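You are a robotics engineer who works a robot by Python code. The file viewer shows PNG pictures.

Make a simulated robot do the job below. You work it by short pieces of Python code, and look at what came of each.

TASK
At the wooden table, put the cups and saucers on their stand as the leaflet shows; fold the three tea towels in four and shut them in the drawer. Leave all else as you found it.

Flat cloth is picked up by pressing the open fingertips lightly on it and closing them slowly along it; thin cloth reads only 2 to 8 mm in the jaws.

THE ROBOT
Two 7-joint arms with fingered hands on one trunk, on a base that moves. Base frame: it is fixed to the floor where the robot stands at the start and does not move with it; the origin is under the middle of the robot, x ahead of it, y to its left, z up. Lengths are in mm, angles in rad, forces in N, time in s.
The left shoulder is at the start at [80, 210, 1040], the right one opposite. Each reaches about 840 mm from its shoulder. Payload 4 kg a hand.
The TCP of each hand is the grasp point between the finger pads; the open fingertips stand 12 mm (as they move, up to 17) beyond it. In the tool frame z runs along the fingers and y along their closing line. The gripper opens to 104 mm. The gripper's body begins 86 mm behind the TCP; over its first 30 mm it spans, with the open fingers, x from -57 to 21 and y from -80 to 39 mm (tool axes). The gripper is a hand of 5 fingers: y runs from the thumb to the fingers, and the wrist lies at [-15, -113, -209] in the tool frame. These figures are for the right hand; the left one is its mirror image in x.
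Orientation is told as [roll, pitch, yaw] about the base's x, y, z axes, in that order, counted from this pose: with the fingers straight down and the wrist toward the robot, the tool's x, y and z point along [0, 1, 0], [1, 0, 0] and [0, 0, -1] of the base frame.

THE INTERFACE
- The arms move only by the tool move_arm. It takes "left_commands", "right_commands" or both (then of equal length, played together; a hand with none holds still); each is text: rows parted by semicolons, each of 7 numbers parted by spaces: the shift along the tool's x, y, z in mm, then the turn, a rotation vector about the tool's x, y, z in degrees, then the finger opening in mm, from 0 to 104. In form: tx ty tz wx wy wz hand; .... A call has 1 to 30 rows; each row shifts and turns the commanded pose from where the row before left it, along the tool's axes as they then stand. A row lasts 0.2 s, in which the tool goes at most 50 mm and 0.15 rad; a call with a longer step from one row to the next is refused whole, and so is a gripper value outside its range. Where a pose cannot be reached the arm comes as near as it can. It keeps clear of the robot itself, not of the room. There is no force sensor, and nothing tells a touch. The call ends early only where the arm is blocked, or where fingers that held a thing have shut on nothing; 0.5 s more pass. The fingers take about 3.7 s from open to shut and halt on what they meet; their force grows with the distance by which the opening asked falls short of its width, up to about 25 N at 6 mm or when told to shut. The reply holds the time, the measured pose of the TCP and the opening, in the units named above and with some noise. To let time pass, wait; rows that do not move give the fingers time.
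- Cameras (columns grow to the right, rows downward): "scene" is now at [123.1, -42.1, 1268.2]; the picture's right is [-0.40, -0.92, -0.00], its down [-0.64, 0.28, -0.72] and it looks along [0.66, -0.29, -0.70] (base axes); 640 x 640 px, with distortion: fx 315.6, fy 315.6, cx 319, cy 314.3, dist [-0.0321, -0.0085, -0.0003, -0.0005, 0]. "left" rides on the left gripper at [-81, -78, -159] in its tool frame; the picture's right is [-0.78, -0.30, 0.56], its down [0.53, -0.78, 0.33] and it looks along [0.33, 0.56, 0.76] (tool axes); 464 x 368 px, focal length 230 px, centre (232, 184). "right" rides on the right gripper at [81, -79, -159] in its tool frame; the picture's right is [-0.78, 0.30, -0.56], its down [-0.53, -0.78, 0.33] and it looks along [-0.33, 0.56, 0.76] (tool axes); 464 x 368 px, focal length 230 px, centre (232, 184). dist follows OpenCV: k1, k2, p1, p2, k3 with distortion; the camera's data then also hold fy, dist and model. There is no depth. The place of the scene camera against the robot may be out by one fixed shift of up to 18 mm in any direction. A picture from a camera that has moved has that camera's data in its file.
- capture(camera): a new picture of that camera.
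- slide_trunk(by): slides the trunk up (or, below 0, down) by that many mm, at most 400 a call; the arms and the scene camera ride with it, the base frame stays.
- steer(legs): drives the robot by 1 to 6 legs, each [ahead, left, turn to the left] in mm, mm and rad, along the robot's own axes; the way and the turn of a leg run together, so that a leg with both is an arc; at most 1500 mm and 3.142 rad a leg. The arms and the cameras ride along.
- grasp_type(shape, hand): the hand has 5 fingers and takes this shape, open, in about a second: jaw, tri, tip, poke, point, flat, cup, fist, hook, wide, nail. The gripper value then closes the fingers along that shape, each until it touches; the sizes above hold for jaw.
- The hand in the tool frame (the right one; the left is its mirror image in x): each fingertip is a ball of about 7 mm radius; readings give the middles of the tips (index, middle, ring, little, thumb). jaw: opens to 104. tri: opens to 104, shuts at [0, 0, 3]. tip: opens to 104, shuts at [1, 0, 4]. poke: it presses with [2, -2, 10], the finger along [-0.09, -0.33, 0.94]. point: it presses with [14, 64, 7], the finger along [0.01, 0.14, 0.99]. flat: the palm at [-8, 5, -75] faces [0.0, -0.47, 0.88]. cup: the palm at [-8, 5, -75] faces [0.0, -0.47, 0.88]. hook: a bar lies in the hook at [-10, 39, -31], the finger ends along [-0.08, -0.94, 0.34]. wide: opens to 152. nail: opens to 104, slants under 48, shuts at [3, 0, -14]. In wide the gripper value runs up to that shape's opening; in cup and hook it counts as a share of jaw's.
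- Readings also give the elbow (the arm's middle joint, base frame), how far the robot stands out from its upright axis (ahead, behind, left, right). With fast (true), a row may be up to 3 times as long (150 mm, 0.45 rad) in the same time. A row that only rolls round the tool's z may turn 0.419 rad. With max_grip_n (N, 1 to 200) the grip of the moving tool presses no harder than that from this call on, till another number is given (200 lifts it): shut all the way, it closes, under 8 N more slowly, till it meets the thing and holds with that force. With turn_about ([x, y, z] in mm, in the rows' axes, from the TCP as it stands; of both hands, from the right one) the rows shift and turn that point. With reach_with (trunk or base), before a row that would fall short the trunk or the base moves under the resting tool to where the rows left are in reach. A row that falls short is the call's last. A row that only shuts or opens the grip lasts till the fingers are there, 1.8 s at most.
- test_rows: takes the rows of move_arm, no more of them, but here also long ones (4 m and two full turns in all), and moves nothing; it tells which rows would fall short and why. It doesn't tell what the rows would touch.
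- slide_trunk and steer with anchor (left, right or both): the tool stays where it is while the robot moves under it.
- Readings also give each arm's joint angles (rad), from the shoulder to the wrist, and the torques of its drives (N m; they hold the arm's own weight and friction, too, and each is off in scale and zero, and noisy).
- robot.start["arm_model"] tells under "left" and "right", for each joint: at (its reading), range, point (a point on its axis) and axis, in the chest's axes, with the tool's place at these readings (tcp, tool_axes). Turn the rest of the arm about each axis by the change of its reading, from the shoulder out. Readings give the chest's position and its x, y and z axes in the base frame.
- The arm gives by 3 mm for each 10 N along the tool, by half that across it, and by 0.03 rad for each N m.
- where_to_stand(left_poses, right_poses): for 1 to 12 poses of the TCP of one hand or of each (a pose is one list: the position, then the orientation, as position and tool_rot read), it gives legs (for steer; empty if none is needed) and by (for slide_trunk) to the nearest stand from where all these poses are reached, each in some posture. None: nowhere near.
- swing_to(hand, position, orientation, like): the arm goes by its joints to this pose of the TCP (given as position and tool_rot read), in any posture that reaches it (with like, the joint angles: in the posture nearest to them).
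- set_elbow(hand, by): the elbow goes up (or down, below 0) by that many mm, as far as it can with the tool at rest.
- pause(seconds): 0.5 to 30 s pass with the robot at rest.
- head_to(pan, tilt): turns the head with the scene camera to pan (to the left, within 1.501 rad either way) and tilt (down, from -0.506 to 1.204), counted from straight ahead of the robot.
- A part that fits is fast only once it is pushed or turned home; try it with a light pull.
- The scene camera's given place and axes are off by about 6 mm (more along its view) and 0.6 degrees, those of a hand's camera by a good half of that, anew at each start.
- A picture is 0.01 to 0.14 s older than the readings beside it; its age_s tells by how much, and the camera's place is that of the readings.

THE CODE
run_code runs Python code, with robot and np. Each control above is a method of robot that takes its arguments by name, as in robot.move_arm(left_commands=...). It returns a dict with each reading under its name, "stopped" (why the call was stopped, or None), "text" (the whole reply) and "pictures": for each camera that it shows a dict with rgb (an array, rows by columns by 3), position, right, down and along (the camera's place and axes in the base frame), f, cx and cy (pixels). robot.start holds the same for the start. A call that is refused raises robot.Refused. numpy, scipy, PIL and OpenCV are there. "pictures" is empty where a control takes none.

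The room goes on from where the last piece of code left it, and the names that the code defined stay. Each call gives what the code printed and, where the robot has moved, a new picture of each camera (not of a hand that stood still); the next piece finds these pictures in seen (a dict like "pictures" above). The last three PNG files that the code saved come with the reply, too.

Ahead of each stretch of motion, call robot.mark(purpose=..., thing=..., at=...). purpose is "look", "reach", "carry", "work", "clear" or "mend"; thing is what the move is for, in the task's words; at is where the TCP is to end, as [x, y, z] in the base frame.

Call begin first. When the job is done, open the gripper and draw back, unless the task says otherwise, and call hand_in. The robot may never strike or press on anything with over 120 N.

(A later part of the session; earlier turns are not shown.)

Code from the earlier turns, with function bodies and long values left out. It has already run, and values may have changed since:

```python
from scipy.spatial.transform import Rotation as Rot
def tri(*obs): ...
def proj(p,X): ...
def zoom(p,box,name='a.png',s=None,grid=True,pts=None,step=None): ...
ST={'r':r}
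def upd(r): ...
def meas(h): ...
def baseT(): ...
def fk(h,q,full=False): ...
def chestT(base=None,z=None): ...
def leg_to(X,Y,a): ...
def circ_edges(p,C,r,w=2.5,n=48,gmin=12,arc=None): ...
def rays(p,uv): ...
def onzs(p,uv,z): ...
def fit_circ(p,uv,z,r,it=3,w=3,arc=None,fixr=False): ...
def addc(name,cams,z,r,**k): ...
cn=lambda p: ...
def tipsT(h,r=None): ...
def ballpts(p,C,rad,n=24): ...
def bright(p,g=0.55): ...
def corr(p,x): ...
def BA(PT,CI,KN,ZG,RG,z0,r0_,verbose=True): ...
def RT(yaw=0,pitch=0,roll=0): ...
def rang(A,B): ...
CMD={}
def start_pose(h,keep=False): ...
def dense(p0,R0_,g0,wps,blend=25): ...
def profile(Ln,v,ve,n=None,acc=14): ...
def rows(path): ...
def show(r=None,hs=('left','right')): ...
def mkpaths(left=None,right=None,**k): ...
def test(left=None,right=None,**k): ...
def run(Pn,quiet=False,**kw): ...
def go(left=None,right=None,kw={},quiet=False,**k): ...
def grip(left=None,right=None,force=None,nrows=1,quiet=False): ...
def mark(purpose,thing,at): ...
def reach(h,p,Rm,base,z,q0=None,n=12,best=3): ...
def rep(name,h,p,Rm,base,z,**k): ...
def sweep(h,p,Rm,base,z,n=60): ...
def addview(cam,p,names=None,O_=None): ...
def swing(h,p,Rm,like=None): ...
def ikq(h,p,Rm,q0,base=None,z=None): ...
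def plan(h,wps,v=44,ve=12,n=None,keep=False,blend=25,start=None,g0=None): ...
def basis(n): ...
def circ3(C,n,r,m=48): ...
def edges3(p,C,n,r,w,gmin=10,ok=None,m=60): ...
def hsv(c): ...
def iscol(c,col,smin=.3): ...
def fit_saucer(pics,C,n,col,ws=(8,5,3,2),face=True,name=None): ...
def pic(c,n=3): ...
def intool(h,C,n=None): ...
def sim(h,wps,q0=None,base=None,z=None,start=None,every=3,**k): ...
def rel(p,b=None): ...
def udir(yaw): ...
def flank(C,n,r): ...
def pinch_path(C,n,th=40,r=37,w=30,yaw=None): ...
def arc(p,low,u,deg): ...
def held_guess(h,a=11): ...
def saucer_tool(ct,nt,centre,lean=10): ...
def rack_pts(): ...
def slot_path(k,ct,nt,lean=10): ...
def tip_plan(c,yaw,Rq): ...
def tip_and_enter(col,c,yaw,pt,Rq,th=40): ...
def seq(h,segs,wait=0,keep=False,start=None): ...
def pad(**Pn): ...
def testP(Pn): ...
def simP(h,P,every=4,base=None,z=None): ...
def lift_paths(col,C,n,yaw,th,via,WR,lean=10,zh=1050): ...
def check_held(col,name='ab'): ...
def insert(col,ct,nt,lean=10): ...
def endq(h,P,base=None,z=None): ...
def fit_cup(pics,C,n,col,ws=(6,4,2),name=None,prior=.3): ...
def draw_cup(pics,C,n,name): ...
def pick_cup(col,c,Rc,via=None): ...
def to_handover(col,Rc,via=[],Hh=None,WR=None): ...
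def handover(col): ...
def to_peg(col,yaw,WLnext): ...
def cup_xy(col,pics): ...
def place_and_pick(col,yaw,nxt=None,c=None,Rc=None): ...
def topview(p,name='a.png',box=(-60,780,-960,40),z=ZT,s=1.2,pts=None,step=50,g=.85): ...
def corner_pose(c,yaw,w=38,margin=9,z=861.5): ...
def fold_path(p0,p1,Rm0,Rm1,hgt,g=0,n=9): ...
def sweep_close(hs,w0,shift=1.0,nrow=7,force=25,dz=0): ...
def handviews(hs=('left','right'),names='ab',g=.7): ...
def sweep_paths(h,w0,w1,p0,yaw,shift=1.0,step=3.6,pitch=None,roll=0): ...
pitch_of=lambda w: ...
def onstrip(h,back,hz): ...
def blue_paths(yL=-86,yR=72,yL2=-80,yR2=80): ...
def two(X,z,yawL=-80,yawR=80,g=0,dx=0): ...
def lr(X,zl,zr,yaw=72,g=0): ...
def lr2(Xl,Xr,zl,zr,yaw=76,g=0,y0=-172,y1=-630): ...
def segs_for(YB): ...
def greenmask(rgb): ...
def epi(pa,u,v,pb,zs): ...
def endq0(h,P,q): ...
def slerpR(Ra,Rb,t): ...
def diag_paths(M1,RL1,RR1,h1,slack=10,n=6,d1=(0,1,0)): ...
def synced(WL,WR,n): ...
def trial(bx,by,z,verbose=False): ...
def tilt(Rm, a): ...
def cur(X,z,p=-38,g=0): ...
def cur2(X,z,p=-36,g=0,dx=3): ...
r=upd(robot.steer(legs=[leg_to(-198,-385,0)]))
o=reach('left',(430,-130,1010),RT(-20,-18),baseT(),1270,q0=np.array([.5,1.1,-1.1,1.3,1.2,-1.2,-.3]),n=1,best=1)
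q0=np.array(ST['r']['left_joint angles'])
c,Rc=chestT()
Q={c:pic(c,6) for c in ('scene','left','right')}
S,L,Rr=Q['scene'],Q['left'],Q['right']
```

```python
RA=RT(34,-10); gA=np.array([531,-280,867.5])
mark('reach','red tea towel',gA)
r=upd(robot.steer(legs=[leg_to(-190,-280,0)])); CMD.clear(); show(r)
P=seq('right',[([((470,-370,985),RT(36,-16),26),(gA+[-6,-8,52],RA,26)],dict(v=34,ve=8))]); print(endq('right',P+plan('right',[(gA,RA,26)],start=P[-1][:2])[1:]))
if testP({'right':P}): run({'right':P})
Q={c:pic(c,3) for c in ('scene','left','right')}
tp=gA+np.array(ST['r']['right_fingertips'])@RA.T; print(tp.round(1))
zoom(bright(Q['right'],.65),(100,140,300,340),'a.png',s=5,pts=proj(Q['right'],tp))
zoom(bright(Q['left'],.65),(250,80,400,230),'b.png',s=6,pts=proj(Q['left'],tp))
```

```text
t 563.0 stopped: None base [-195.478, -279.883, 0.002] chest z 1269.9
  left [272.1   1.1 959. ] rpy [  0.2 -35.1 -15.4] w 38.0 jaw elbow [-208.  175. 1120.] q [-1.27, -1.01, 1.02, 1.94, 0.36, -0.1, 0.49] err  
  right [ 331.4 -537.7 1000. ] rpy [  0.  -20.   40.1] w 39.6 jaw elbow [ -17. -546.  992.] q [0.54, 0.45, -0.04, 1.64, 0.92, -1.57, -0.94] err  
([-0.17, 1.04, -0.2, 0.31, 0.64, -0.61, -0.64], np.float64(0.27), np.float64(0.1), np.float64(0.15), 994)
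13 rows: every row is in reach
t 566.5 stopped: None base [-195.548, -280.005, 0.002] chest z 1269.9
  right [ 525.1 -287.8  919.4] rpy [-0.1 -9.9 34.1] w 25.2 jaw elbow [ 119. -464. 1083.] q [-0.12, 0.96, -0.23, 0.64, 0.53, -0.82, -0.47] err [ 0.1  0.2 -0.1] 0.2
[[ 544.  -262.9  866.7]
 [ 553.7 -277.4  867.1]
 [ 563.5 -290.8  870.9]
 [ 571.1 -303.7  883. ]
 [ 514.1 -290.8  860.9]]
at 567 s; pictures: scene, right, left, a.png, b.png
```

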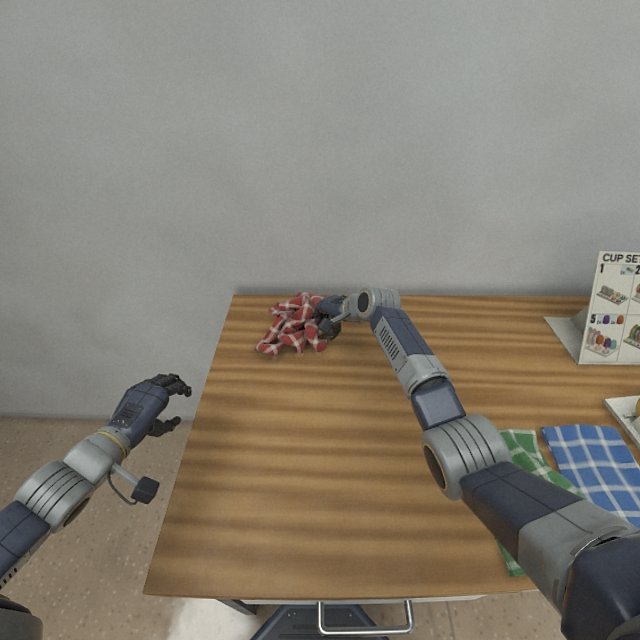

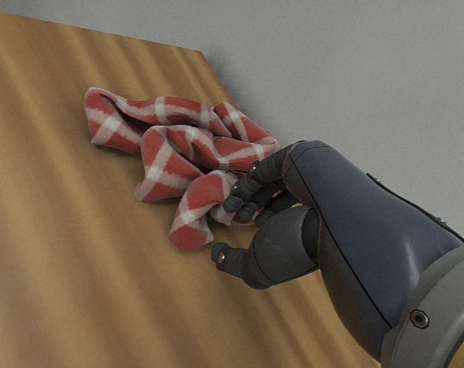

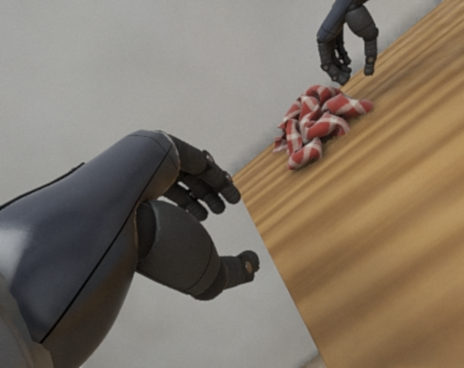

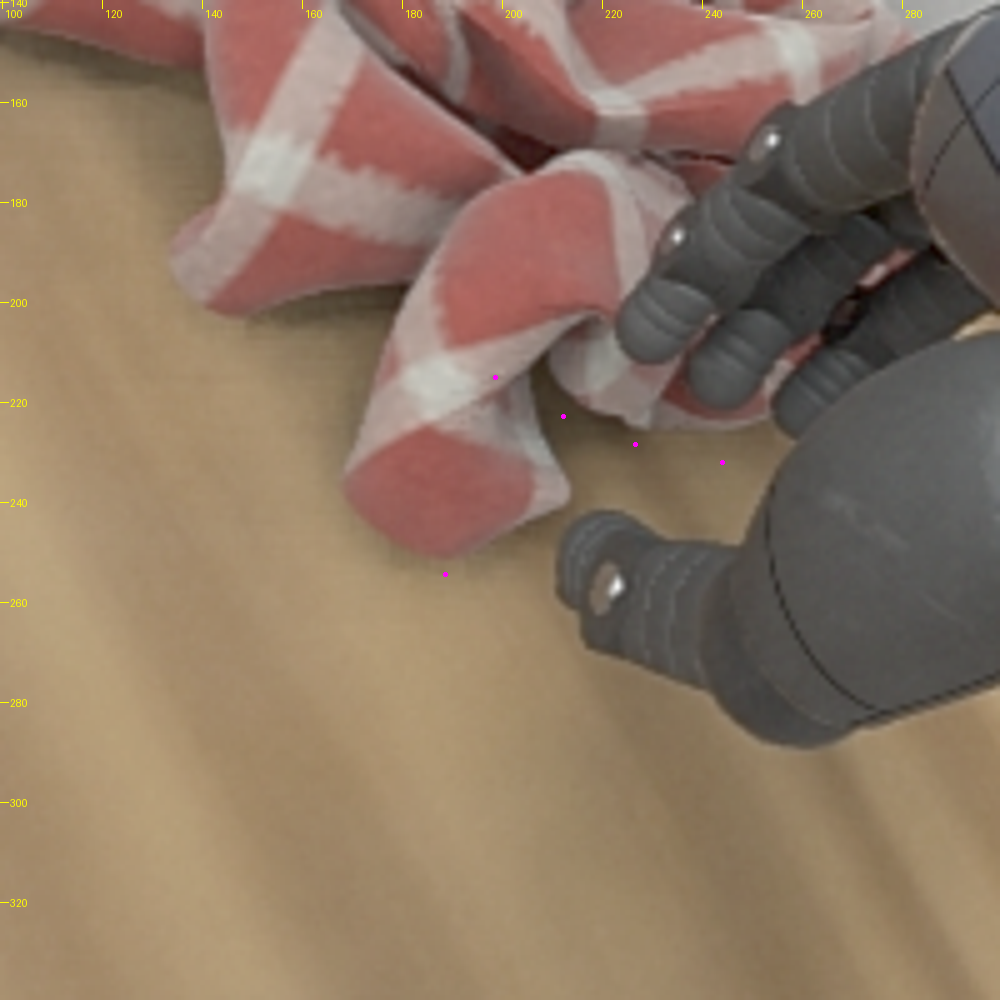

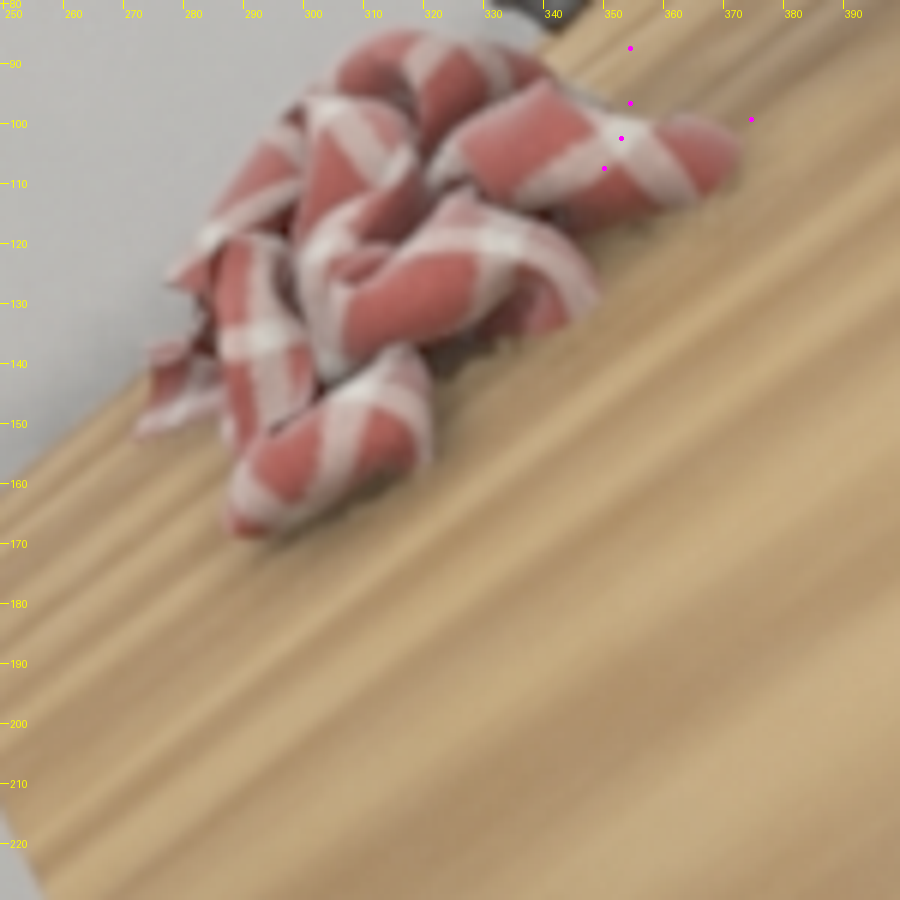

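```python
gA=np.array([525.5,-282,867.5])
run({'right':seq('right',[([(gA+[0,-3,22],RA,30),(gA,RA,30)],dict(v=12,ve=5))])},quiet=True); handviews(('right',),'a')
P=sweep_paths('right',30,0,gA,34,shift=0.3,step=5,pitch=lambda w:-10); P=[(p-[0,0,1.5*i/6],R_,g) for i,(p,R_,g) in enumerate(P)]; P+=[P[-1]]*3
run({'right':P},max_grip_n=16); print(tipsT('right').round(1))
p=CMD['right'][0]; mark('work','red tea towel',p+[-50,-30,90])
go(right=[(p+[-8,-6,30],RA,0),(p+[-50,-30,90],RT(28,-14),0)],v=16,ve=6); handviews(('right',),'b')
```

```text
t 571.6 stopped: None base [-195.548, -280.005, 0.002] chest z 1269.9
  right [ 529.6 -280.   865.9] rpy [-0.1 -9.9 34.1] w 0.0 jaw elbow [ 124. -451. 1091.] q [-0.17, 1.0, -0.2, 0.39, 0.61, -0.64, -0.6] err [ 0.4 -0.5 -0.1] 0.2
[[ 530.6 -272.4  861.6]
 [ 539.  -285.9  863.1]
 [ 545.2 -303.7  864.6]
 [ 553.4 -314.8  877.2]
 [ 526.3 -282.4  860.9]]
STOPPED stopped in row 3 (right hand): the held thing left the tool; the commanded pose is now the measured one
t 572.7 stopped: stopped in row 3 (right hand): the held thing left the tool; the commanded pose is now the measured one base [-195.548, -280.005, 0.002] chest z 1269.9
  right [ 518.8 -286.9  895.4] rpy [  0.2 -10.6  33.2] w 0.0 jaw elbow [ 110. -463. 1071.] q [-0.13, 0.91, -0.22, 0.64, 0.52, -0.76, -0.48] err [ 39.6  22.6 -60.6] 6.3
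at 573 s; pictures: scene, right, a.png, b.png
```

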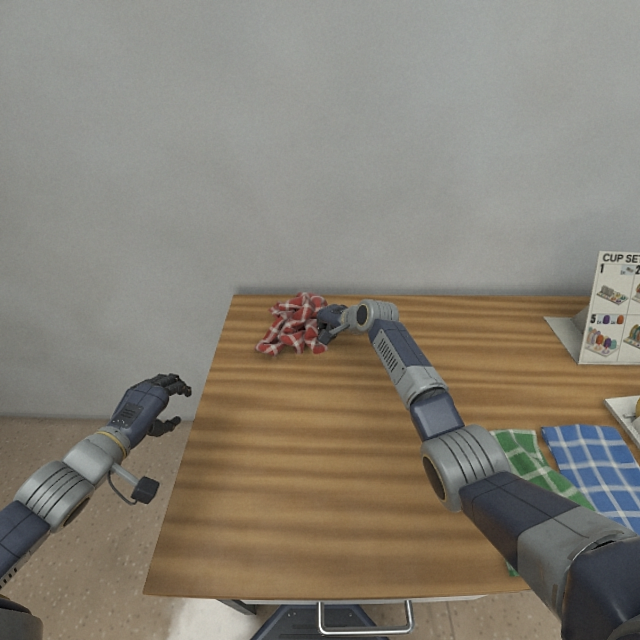

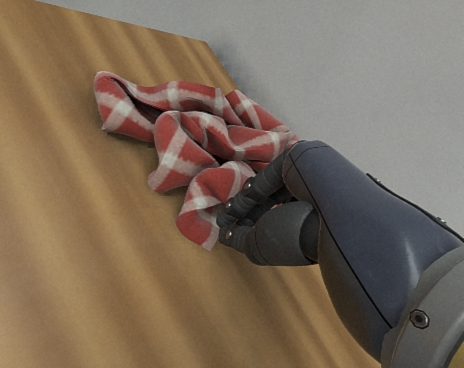

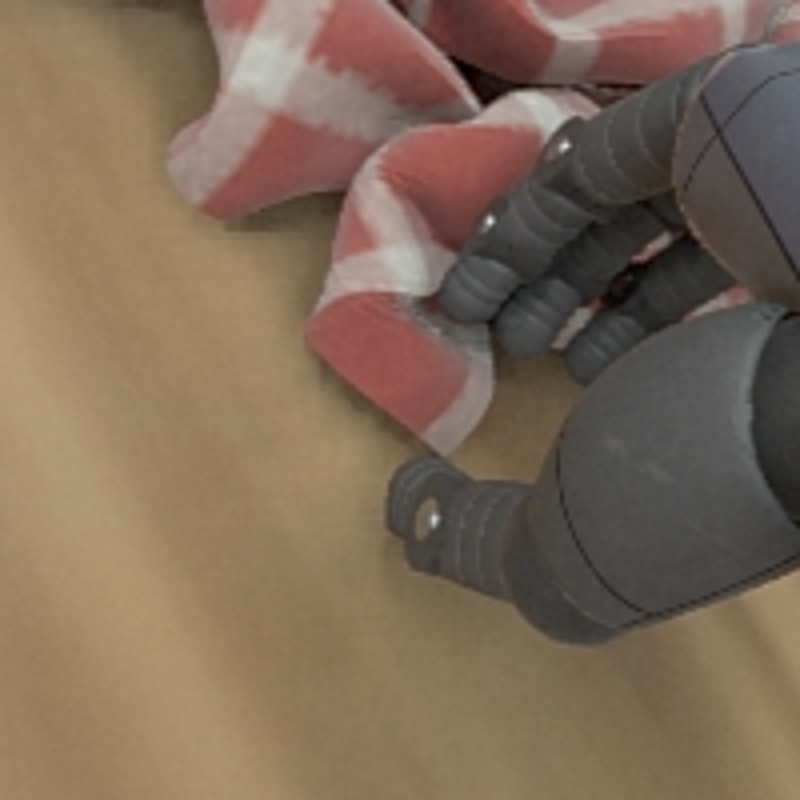

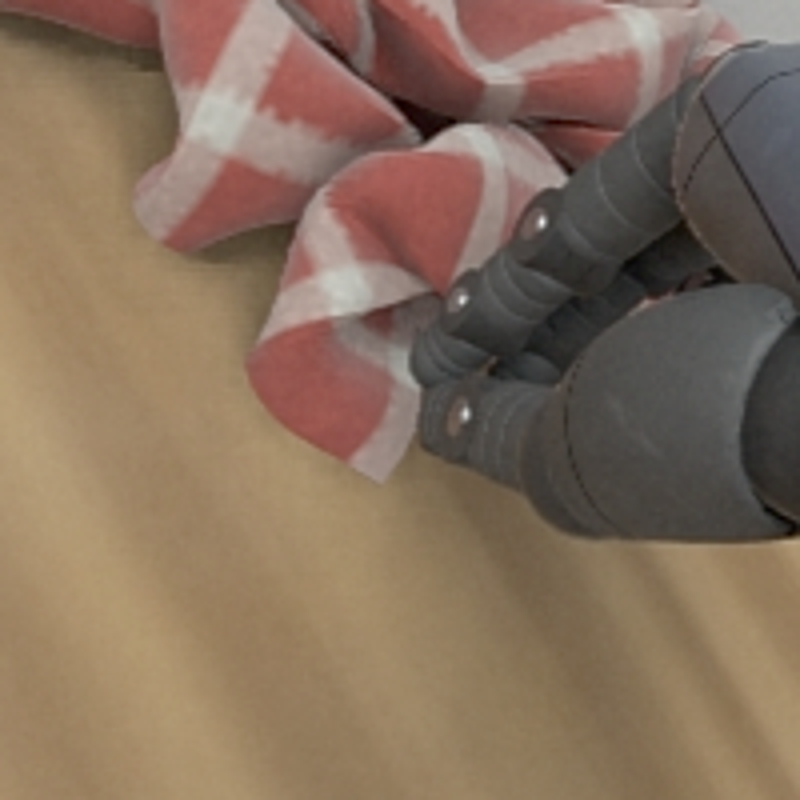

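```python
CMD['right']=meas('right')
Q={c:pic(c,5) for c in ('scene','left','right')}; S,L,Rr=Q['scene'],Q['left'],Q['right']
zoom(bright(S,.7),(285,310,345,365),'a.png',s=16,step=5)
zoom(bright(L,.7),(315,80,385,130),'b.png',s=14,step=5)
zoom(bright(Rr,.7),(165,155,255,260),'c.png',s=9,step=5)
```

```text
at 575 s; pictures: a.png, b.png, c.png
```

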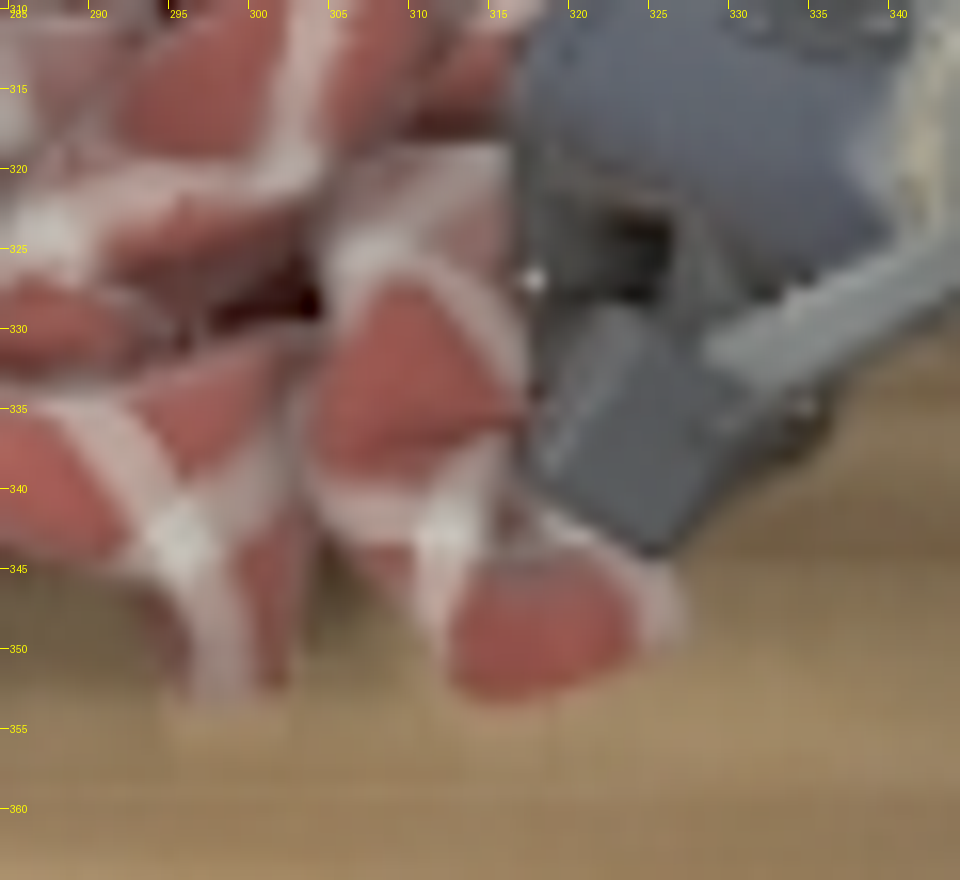

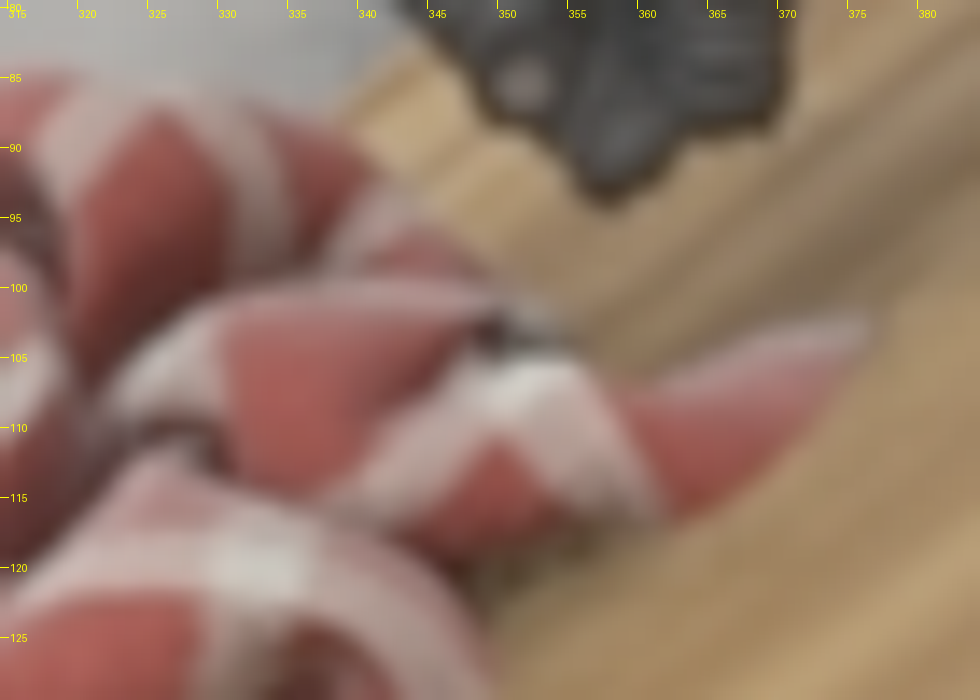

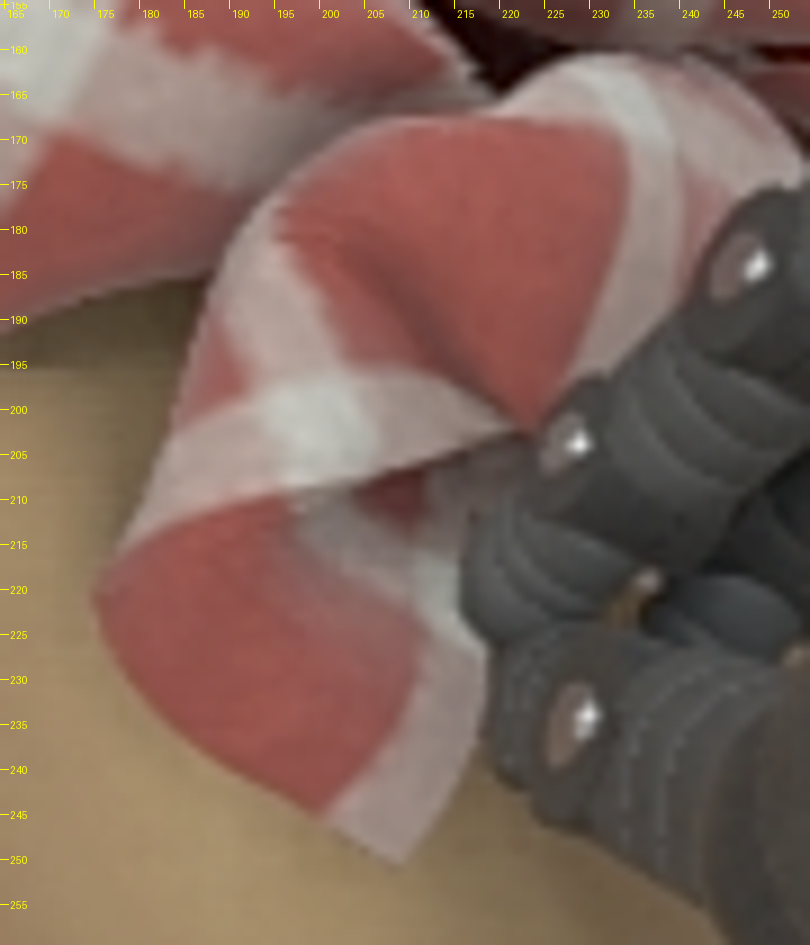

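```python
import inspect
print(meas('right'),meas('left'),baseT(),chestT())
```

```text
(array([ 518.8, -286.9,  895.4]), array([[-0.5,  0.8,  0.2],
       [ 0.8,  0.5,  0.1],
       [ 0. ,  0.2, -1. ]])) (array([272.3,   1.3, 959. ]), array([[ 0.3,  0.8,  0.6],
       [ 1. , -0.2, -0.1],
       [ 0. ,  0.6, -0.8]])) [-195.5 -280.     0. ] (array([-195.5, -280. , 1269.9]), array([[ 1., -0.,  0.],
       [ 0.,  1.,  0.],
       [ 0.,  0.,  1.]]))
at 575 s; pictures: none, as the robot has not moved
```

```python
Q={c:pic(c,4) for c in ('scene','left','right')}
from PIL import Image
zoom(bright(Q['scene'],.7),(240,270,400,400),'s.png',s=6,step=20)
zoom(bright(Q['right'],.7),(0,0,464,368),'r.png',s=2,step=40)
zoom(bright(Q['left'],.7),(232,20,464,200),'l.png',s=4,step=20)
```

```text
at 575 s; pictures: s.png, r.png, l.png
```

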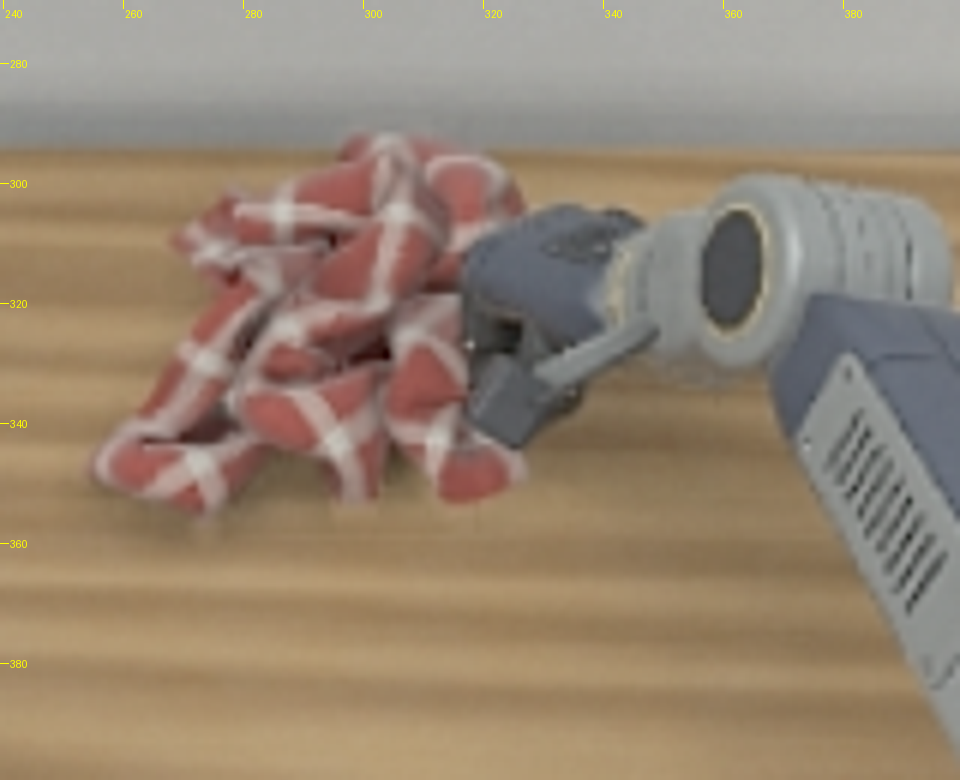

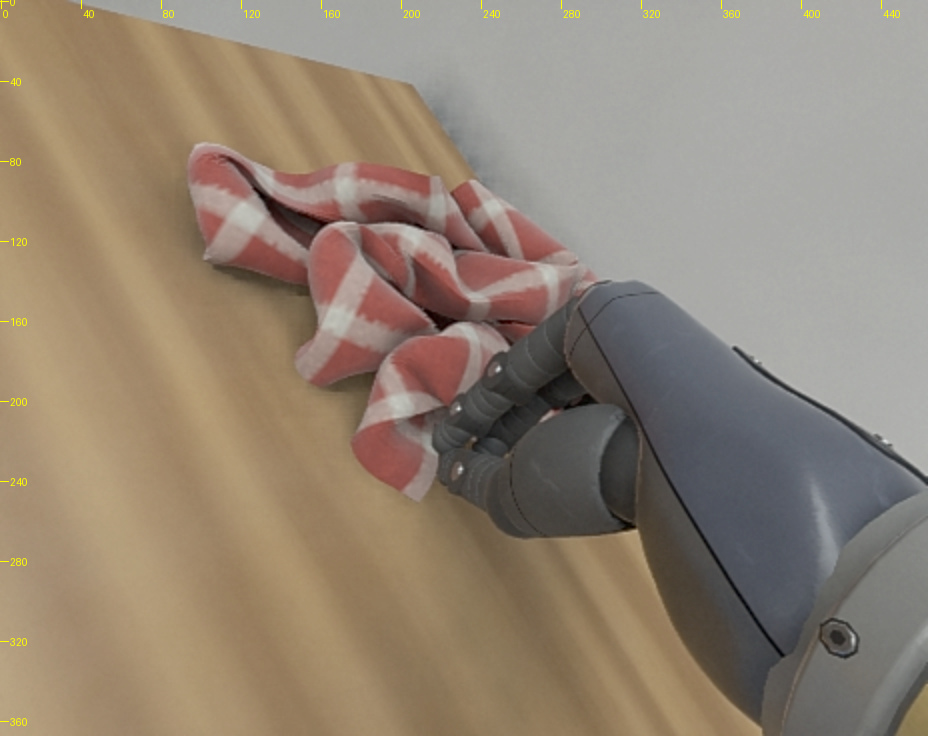

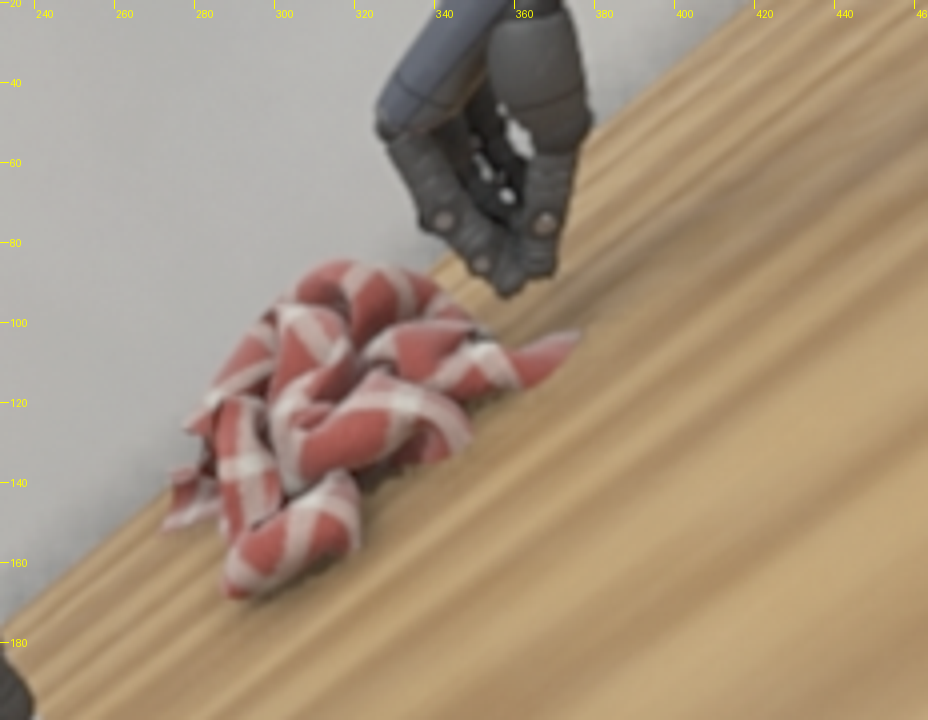

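```python
S,R_,L_=Q['scene'],Q['right'],Q['left']
print('tip',tri((R_,209,250),(S,327,350),(L_,376,103)))
print('edge',tri((R_,176,220),(S,312,351),(L_,361,116)))
print('cross',tri((R_,200,202),(S,312.5,342.5),(L_,352,108)))
print('cross2',tri((R_,240,168),(S,310,324),(L_,326,106)))
print(tipsT('right'))
zoom(bright(R_,.7),(150,140,280,270),'r.png',s=7,step=10)
zoom(bright(L_,.7),(310,70,390,140),'l.png',s=11,step=10)
topview(S,'s.png',box=(440,760,-360,-40),z=870,s=2.5,step=20)
```

```text
tip (array([ 519.7, -294.4,  850.4]), [1.9, 2.4, 1.3])
edge (array([ 507.5, -253.7,  854.7]), [3.0, 1.5, 1.5])
cross (array([ 524.5, -254.2,  872.1]), [0.7, 0.4, 0.6])
cross2 (array([ 582.8, -244.4,  887.6]), [1.4, 2.2, 1.0])
[[ 520.  -279.3  891.2]
 [ 527.7 -294.7  891.3]
 [ 536.6 -307.9  896. ]
 [ 544.  -320.7  908.1]
 [ 515.7 -290.2  890.2]]
at 575 s; pictures: r.png, l.png, s.png
```

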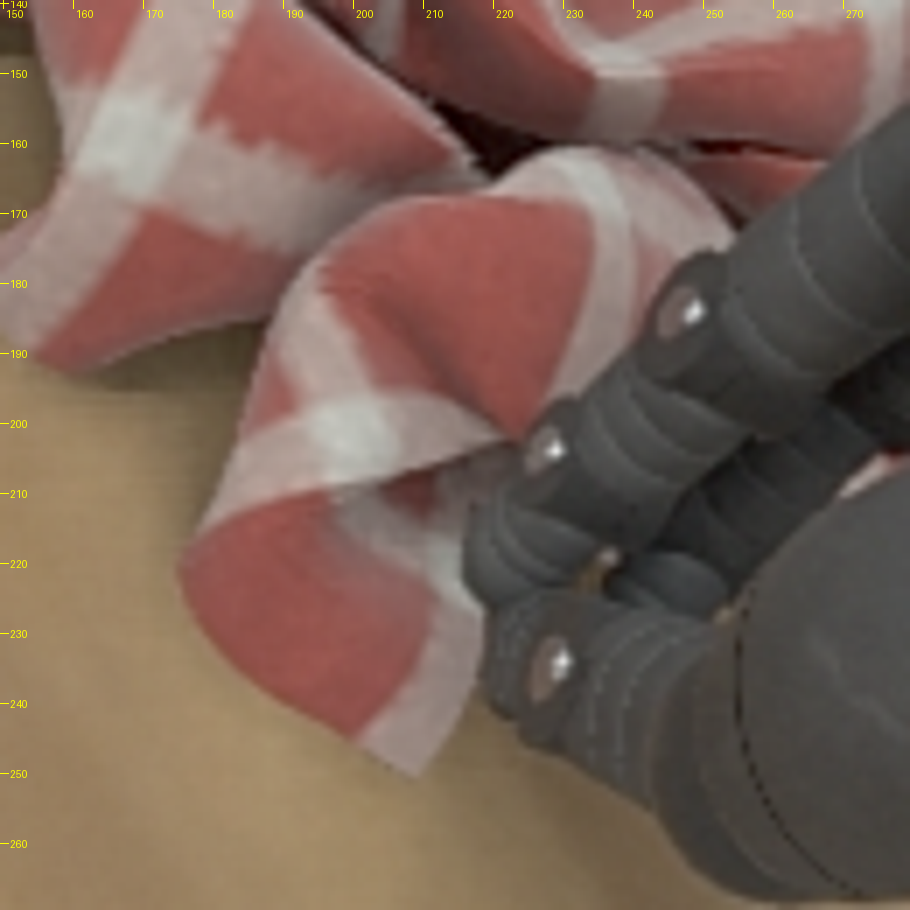

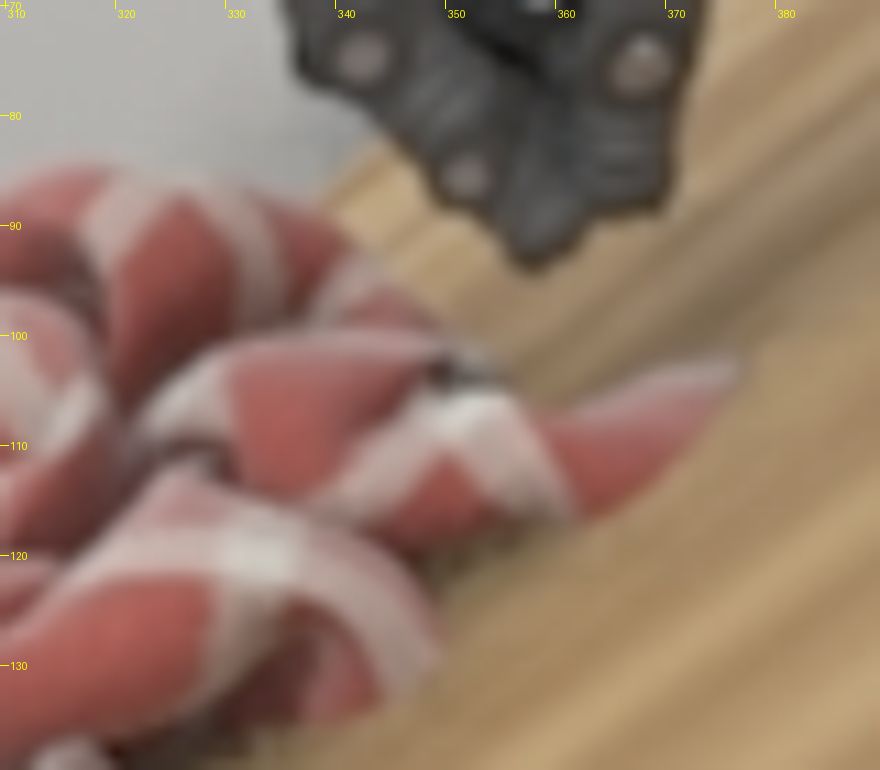

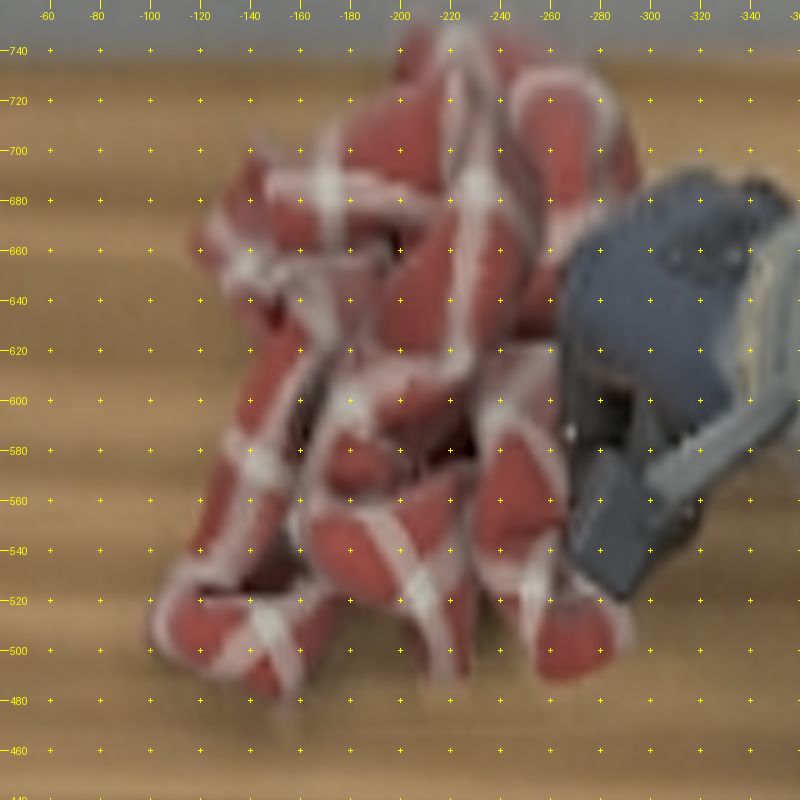

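```python
def leanX(Rm,a): # turn about the closing line so that z leans to +X
    Ra=Rm@Rot.from_euler('y',a,degrees=True).as_matrix(); Rb=Rm@Rot.from_euler('y',-a,degrees=True).as_matrix()
    return Ra if (Ra[0,2]-Rb[0,2])*a>0 else Rb
print('crest',tri((R_,221,202),(L_,349,102)), 'flank foot',tri((R_,194,181),(L_,338,117),(S,305,340)))
print('next lobe',tri((R_,155,192),(L_,338,134),(S,300,352)))
CMD['right']=meas('right')
for yaw,ln,pt in [(70,20,-5),(70,25,-5),(62,20,-8),(62,25,-5),(75,28,-3)]:
    Rg=leanX(RT(yaw,pt),ln); pg=np.array([523,-261,865.])
    P=plan('right',[(pg-Rg[:,2]*48,Rg,44),(pg,Rg,44)])
    print(yaw,ln,pt,endq('right',P),testP({'right':P}))
    tp=np.array([[6,29,3],[-11,29,4],[-28,30,0],[-43,29,-16],[0,-30,2]])@Rg.T+pg
    print(tp.round().tolist())
```

```text
crest (array([ 541.7, -264.4,  878.3]), [0.3, 0.3]) flank foot (array([ 536.4, -232.2,  869.5]), [0.8, 1.6, 0.9])
next lobe (array([ 515.9, -215.9,  844.6]), [7.9, 11.3, 3.8])
9 rows: every row is in reach
70 20 -5 ([-0.21, 1.13, -0.23, 0.15, 0.9, -0.69, -1.49], np.float64(0.12), np.float64(0.2), np.float64(0.17), 1078) True
[[529.0, -232.0, 863.0], [544.0, -238.0, 868.0], [558.0, -243.0, 877.0], [565.0, -248.0, 897.0], [513.0, -289.0, 861.0]]
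10 rows: every row is in reach
70 25 -5 ([-0.19, 1.02, -0.3, 0.35, 0.84, -0.65, -1.4], np.float64(0.31), np.float64(0.2), np.float64(0.14), 1074) True
[[529.0, -232.0, 862.0], [544.0, -238.0, 869.0], [557.0, -243.0, 879.0], [562.0, -248.0, 900.0], [514.0, -289.0, 861.0]]
9 rows: every row is in reach
62 20 -8 ([-0.19, 1.0, -0.28, 0.36, 0.79, -0.63, -1.22], np.float64(0.33), np.float64(0.2), np.float64(0.12), 1074) True
[[533.0, -233.0, 864.0], [547.0, -241.0, 869.0], [560.0, -248.0, 879.0], [565.0, -256.0, 898.0], [510.0, -287.0, 859.0]]
9 rows: every row is in reach
62 25 -5 ([-0.2, 0.97, -0.35, 0.44, 0.65, -0.6, -1.07], np.float64(0.4), np.float64(0.3), np.float64(0.12), 1070) True
[[533.0, -233.0, 862.0], [547.0, -241.0, 869.0], [559.0, -247.0, 879.0], [564.0, -253.0, 900.0], [510.0, -288.0, 861.0]]
11 rows: every row is in reach
75 28 -3 ([-0.18, 1.02, -0.31, 0.34, 0.87, -0.67, -1.52], np.float64(0.31), np.float64(0.2), np.float64(0.14), 1073) True
[[527.0, -232.0, 861.0], [542.0, -236.0, 868.0], [554.0, -239.0, 880.0], [559.0, -243.0, 901.0], [516.0, -290.0, 862.0]]
at 575 s; pictures: scene
```

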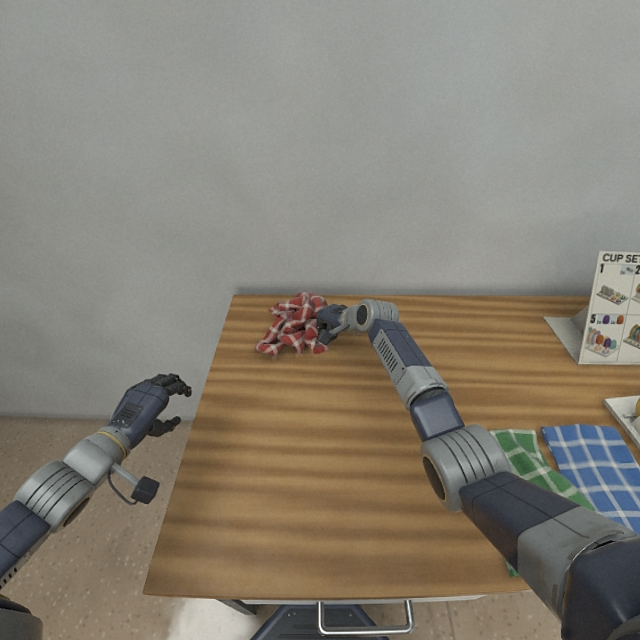

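```python
Rg=leanX(RT(64,-5),23); pg=np.array([521.5,-260.5,864.5])
mark('mend','red tea towel',pg)
P=seq('right',[([((508,-268,912),slerpR(CMD['right'][1],Rg,.9),46),(pg-Rg[:,2]*30,Rg,46),(pg,Rg,46)],dict(v=22,ve=8,blend=12))])
print(len(P)); r=run({'right':P})
print(tipsT('right').round())
Q={c:pic(c,2) for c in ('left','right')}
zoom(bright(Q['right'],.7),(130,130,330,330),'r.png',s=4,grid=False)
zoom(bright(Q['left'],.7),(300,60,400,150),'l.png',s=8,grid=False)
```

```text
14
t 578.0 stopped: None base [-195.548, -280.005, 0.002] chest z 1269.9
  right [ 521.3 -260.8  865.8] rpy [-23.2  -5.1  64. ] w 45.8 jaw elbow [ 119. -451. 1084.] q [-0.18, 0.97, -0.33, 0.46, 0.7, -0.65, -1.15] err [-0.2 -0.3  1.3] 0.2
[[ 531. -232.  862.]
 [ 545. -239.  869.]
 [ 557. -245.  880.]
 [ 565. -250.  896.]
 [ 509. -289.  861.]]
at 578 s; pictures: scene, right, r.png, l.png
```

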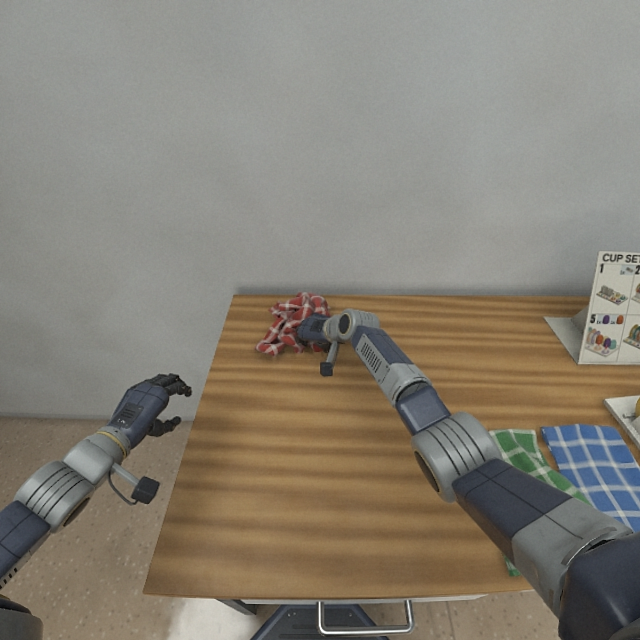

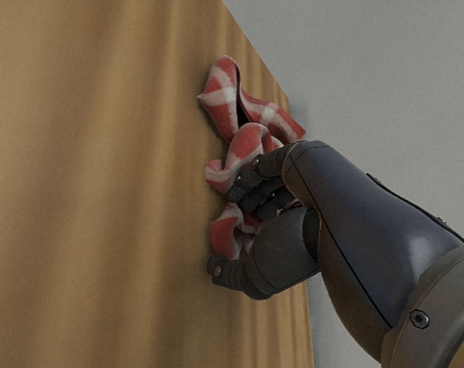

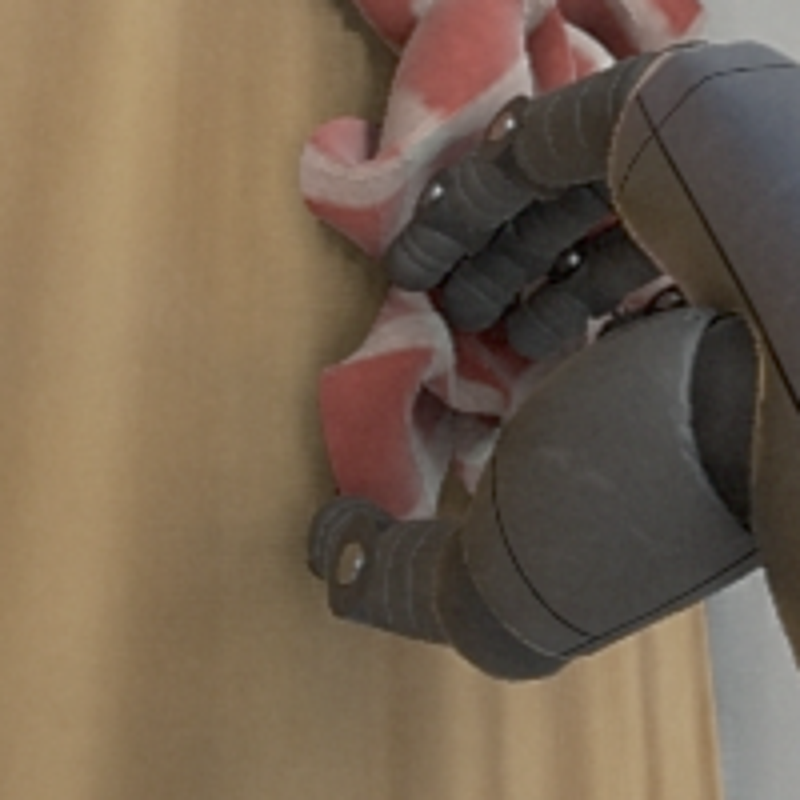

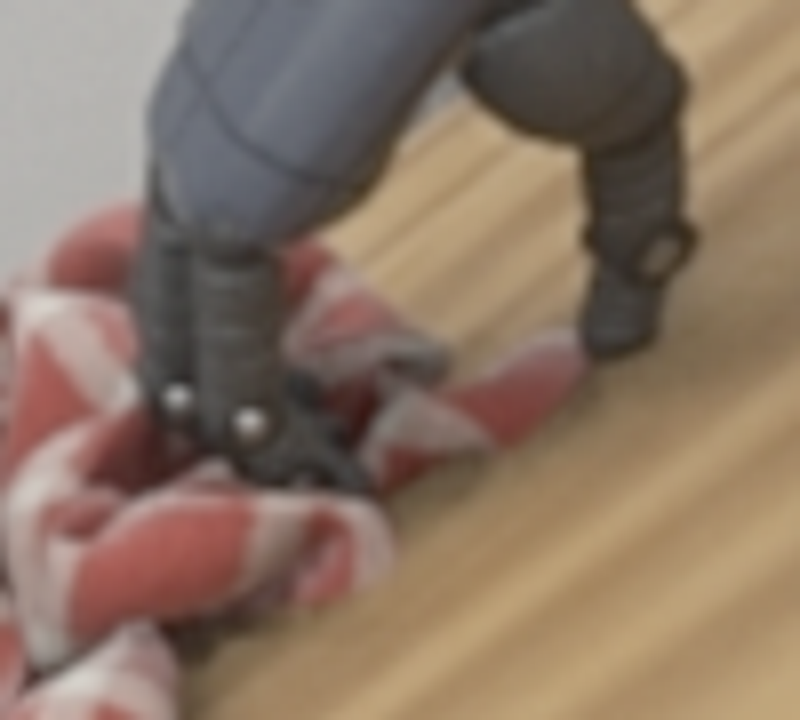

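```python
r=grip(right=0,force=16,nrows=2)
mark('work','red tea towel',(500,-270,930))
r=go(right=[((505,-268,925),None,0)],v=20,ve=8)
Q={c:pic(c,2) for c in ('left','right')}
zoom(bright(Q['right'],.7),(110,110,330,330),'r.png',s=4,grid=False)
zoom(bright(Q['left'],.7),(280,20,420,160),'l.png',s=6,grid=False)
```

```text
t 580.8 stopped: None base [-195.548, -280.005, 0.002] chest z 1269.9
  right [ 521.4 -260.7  865.8] rpy [-23.2  -5.1  64. ] w 0.0 jaw elbow [ 119. -451. 1084.] q [-0.18, 0.97, -0.33, 0.46, 0.7, -0.65, -1.15] err [-0.1 -0.2  1.3] 0.2
   tips [[7.1, 5.3, 5.7], [-11.5, 5.0, 5.1], [-27.8, -1.0, 0.6], [-43.5, 2.5, -12.0], [0.5, -8.8, 4.5]]
t 582.3 stopped: None base [-195.548, -280.005, 0.002] chest z 1269.9
  right [ 505.2 -268.2  924.4] rpy [-23.1  -5.   64. ] w 0.0 jaw elbow [ 108. -469. 1069.] q [-0.12, 0.9, -0.36, 0.79, 0.58, -0.87, -0.96] err [ 0.2 -0.2 -0.6] 0.2
at 582 s; pictures: scene, right, r.png, l.png
```

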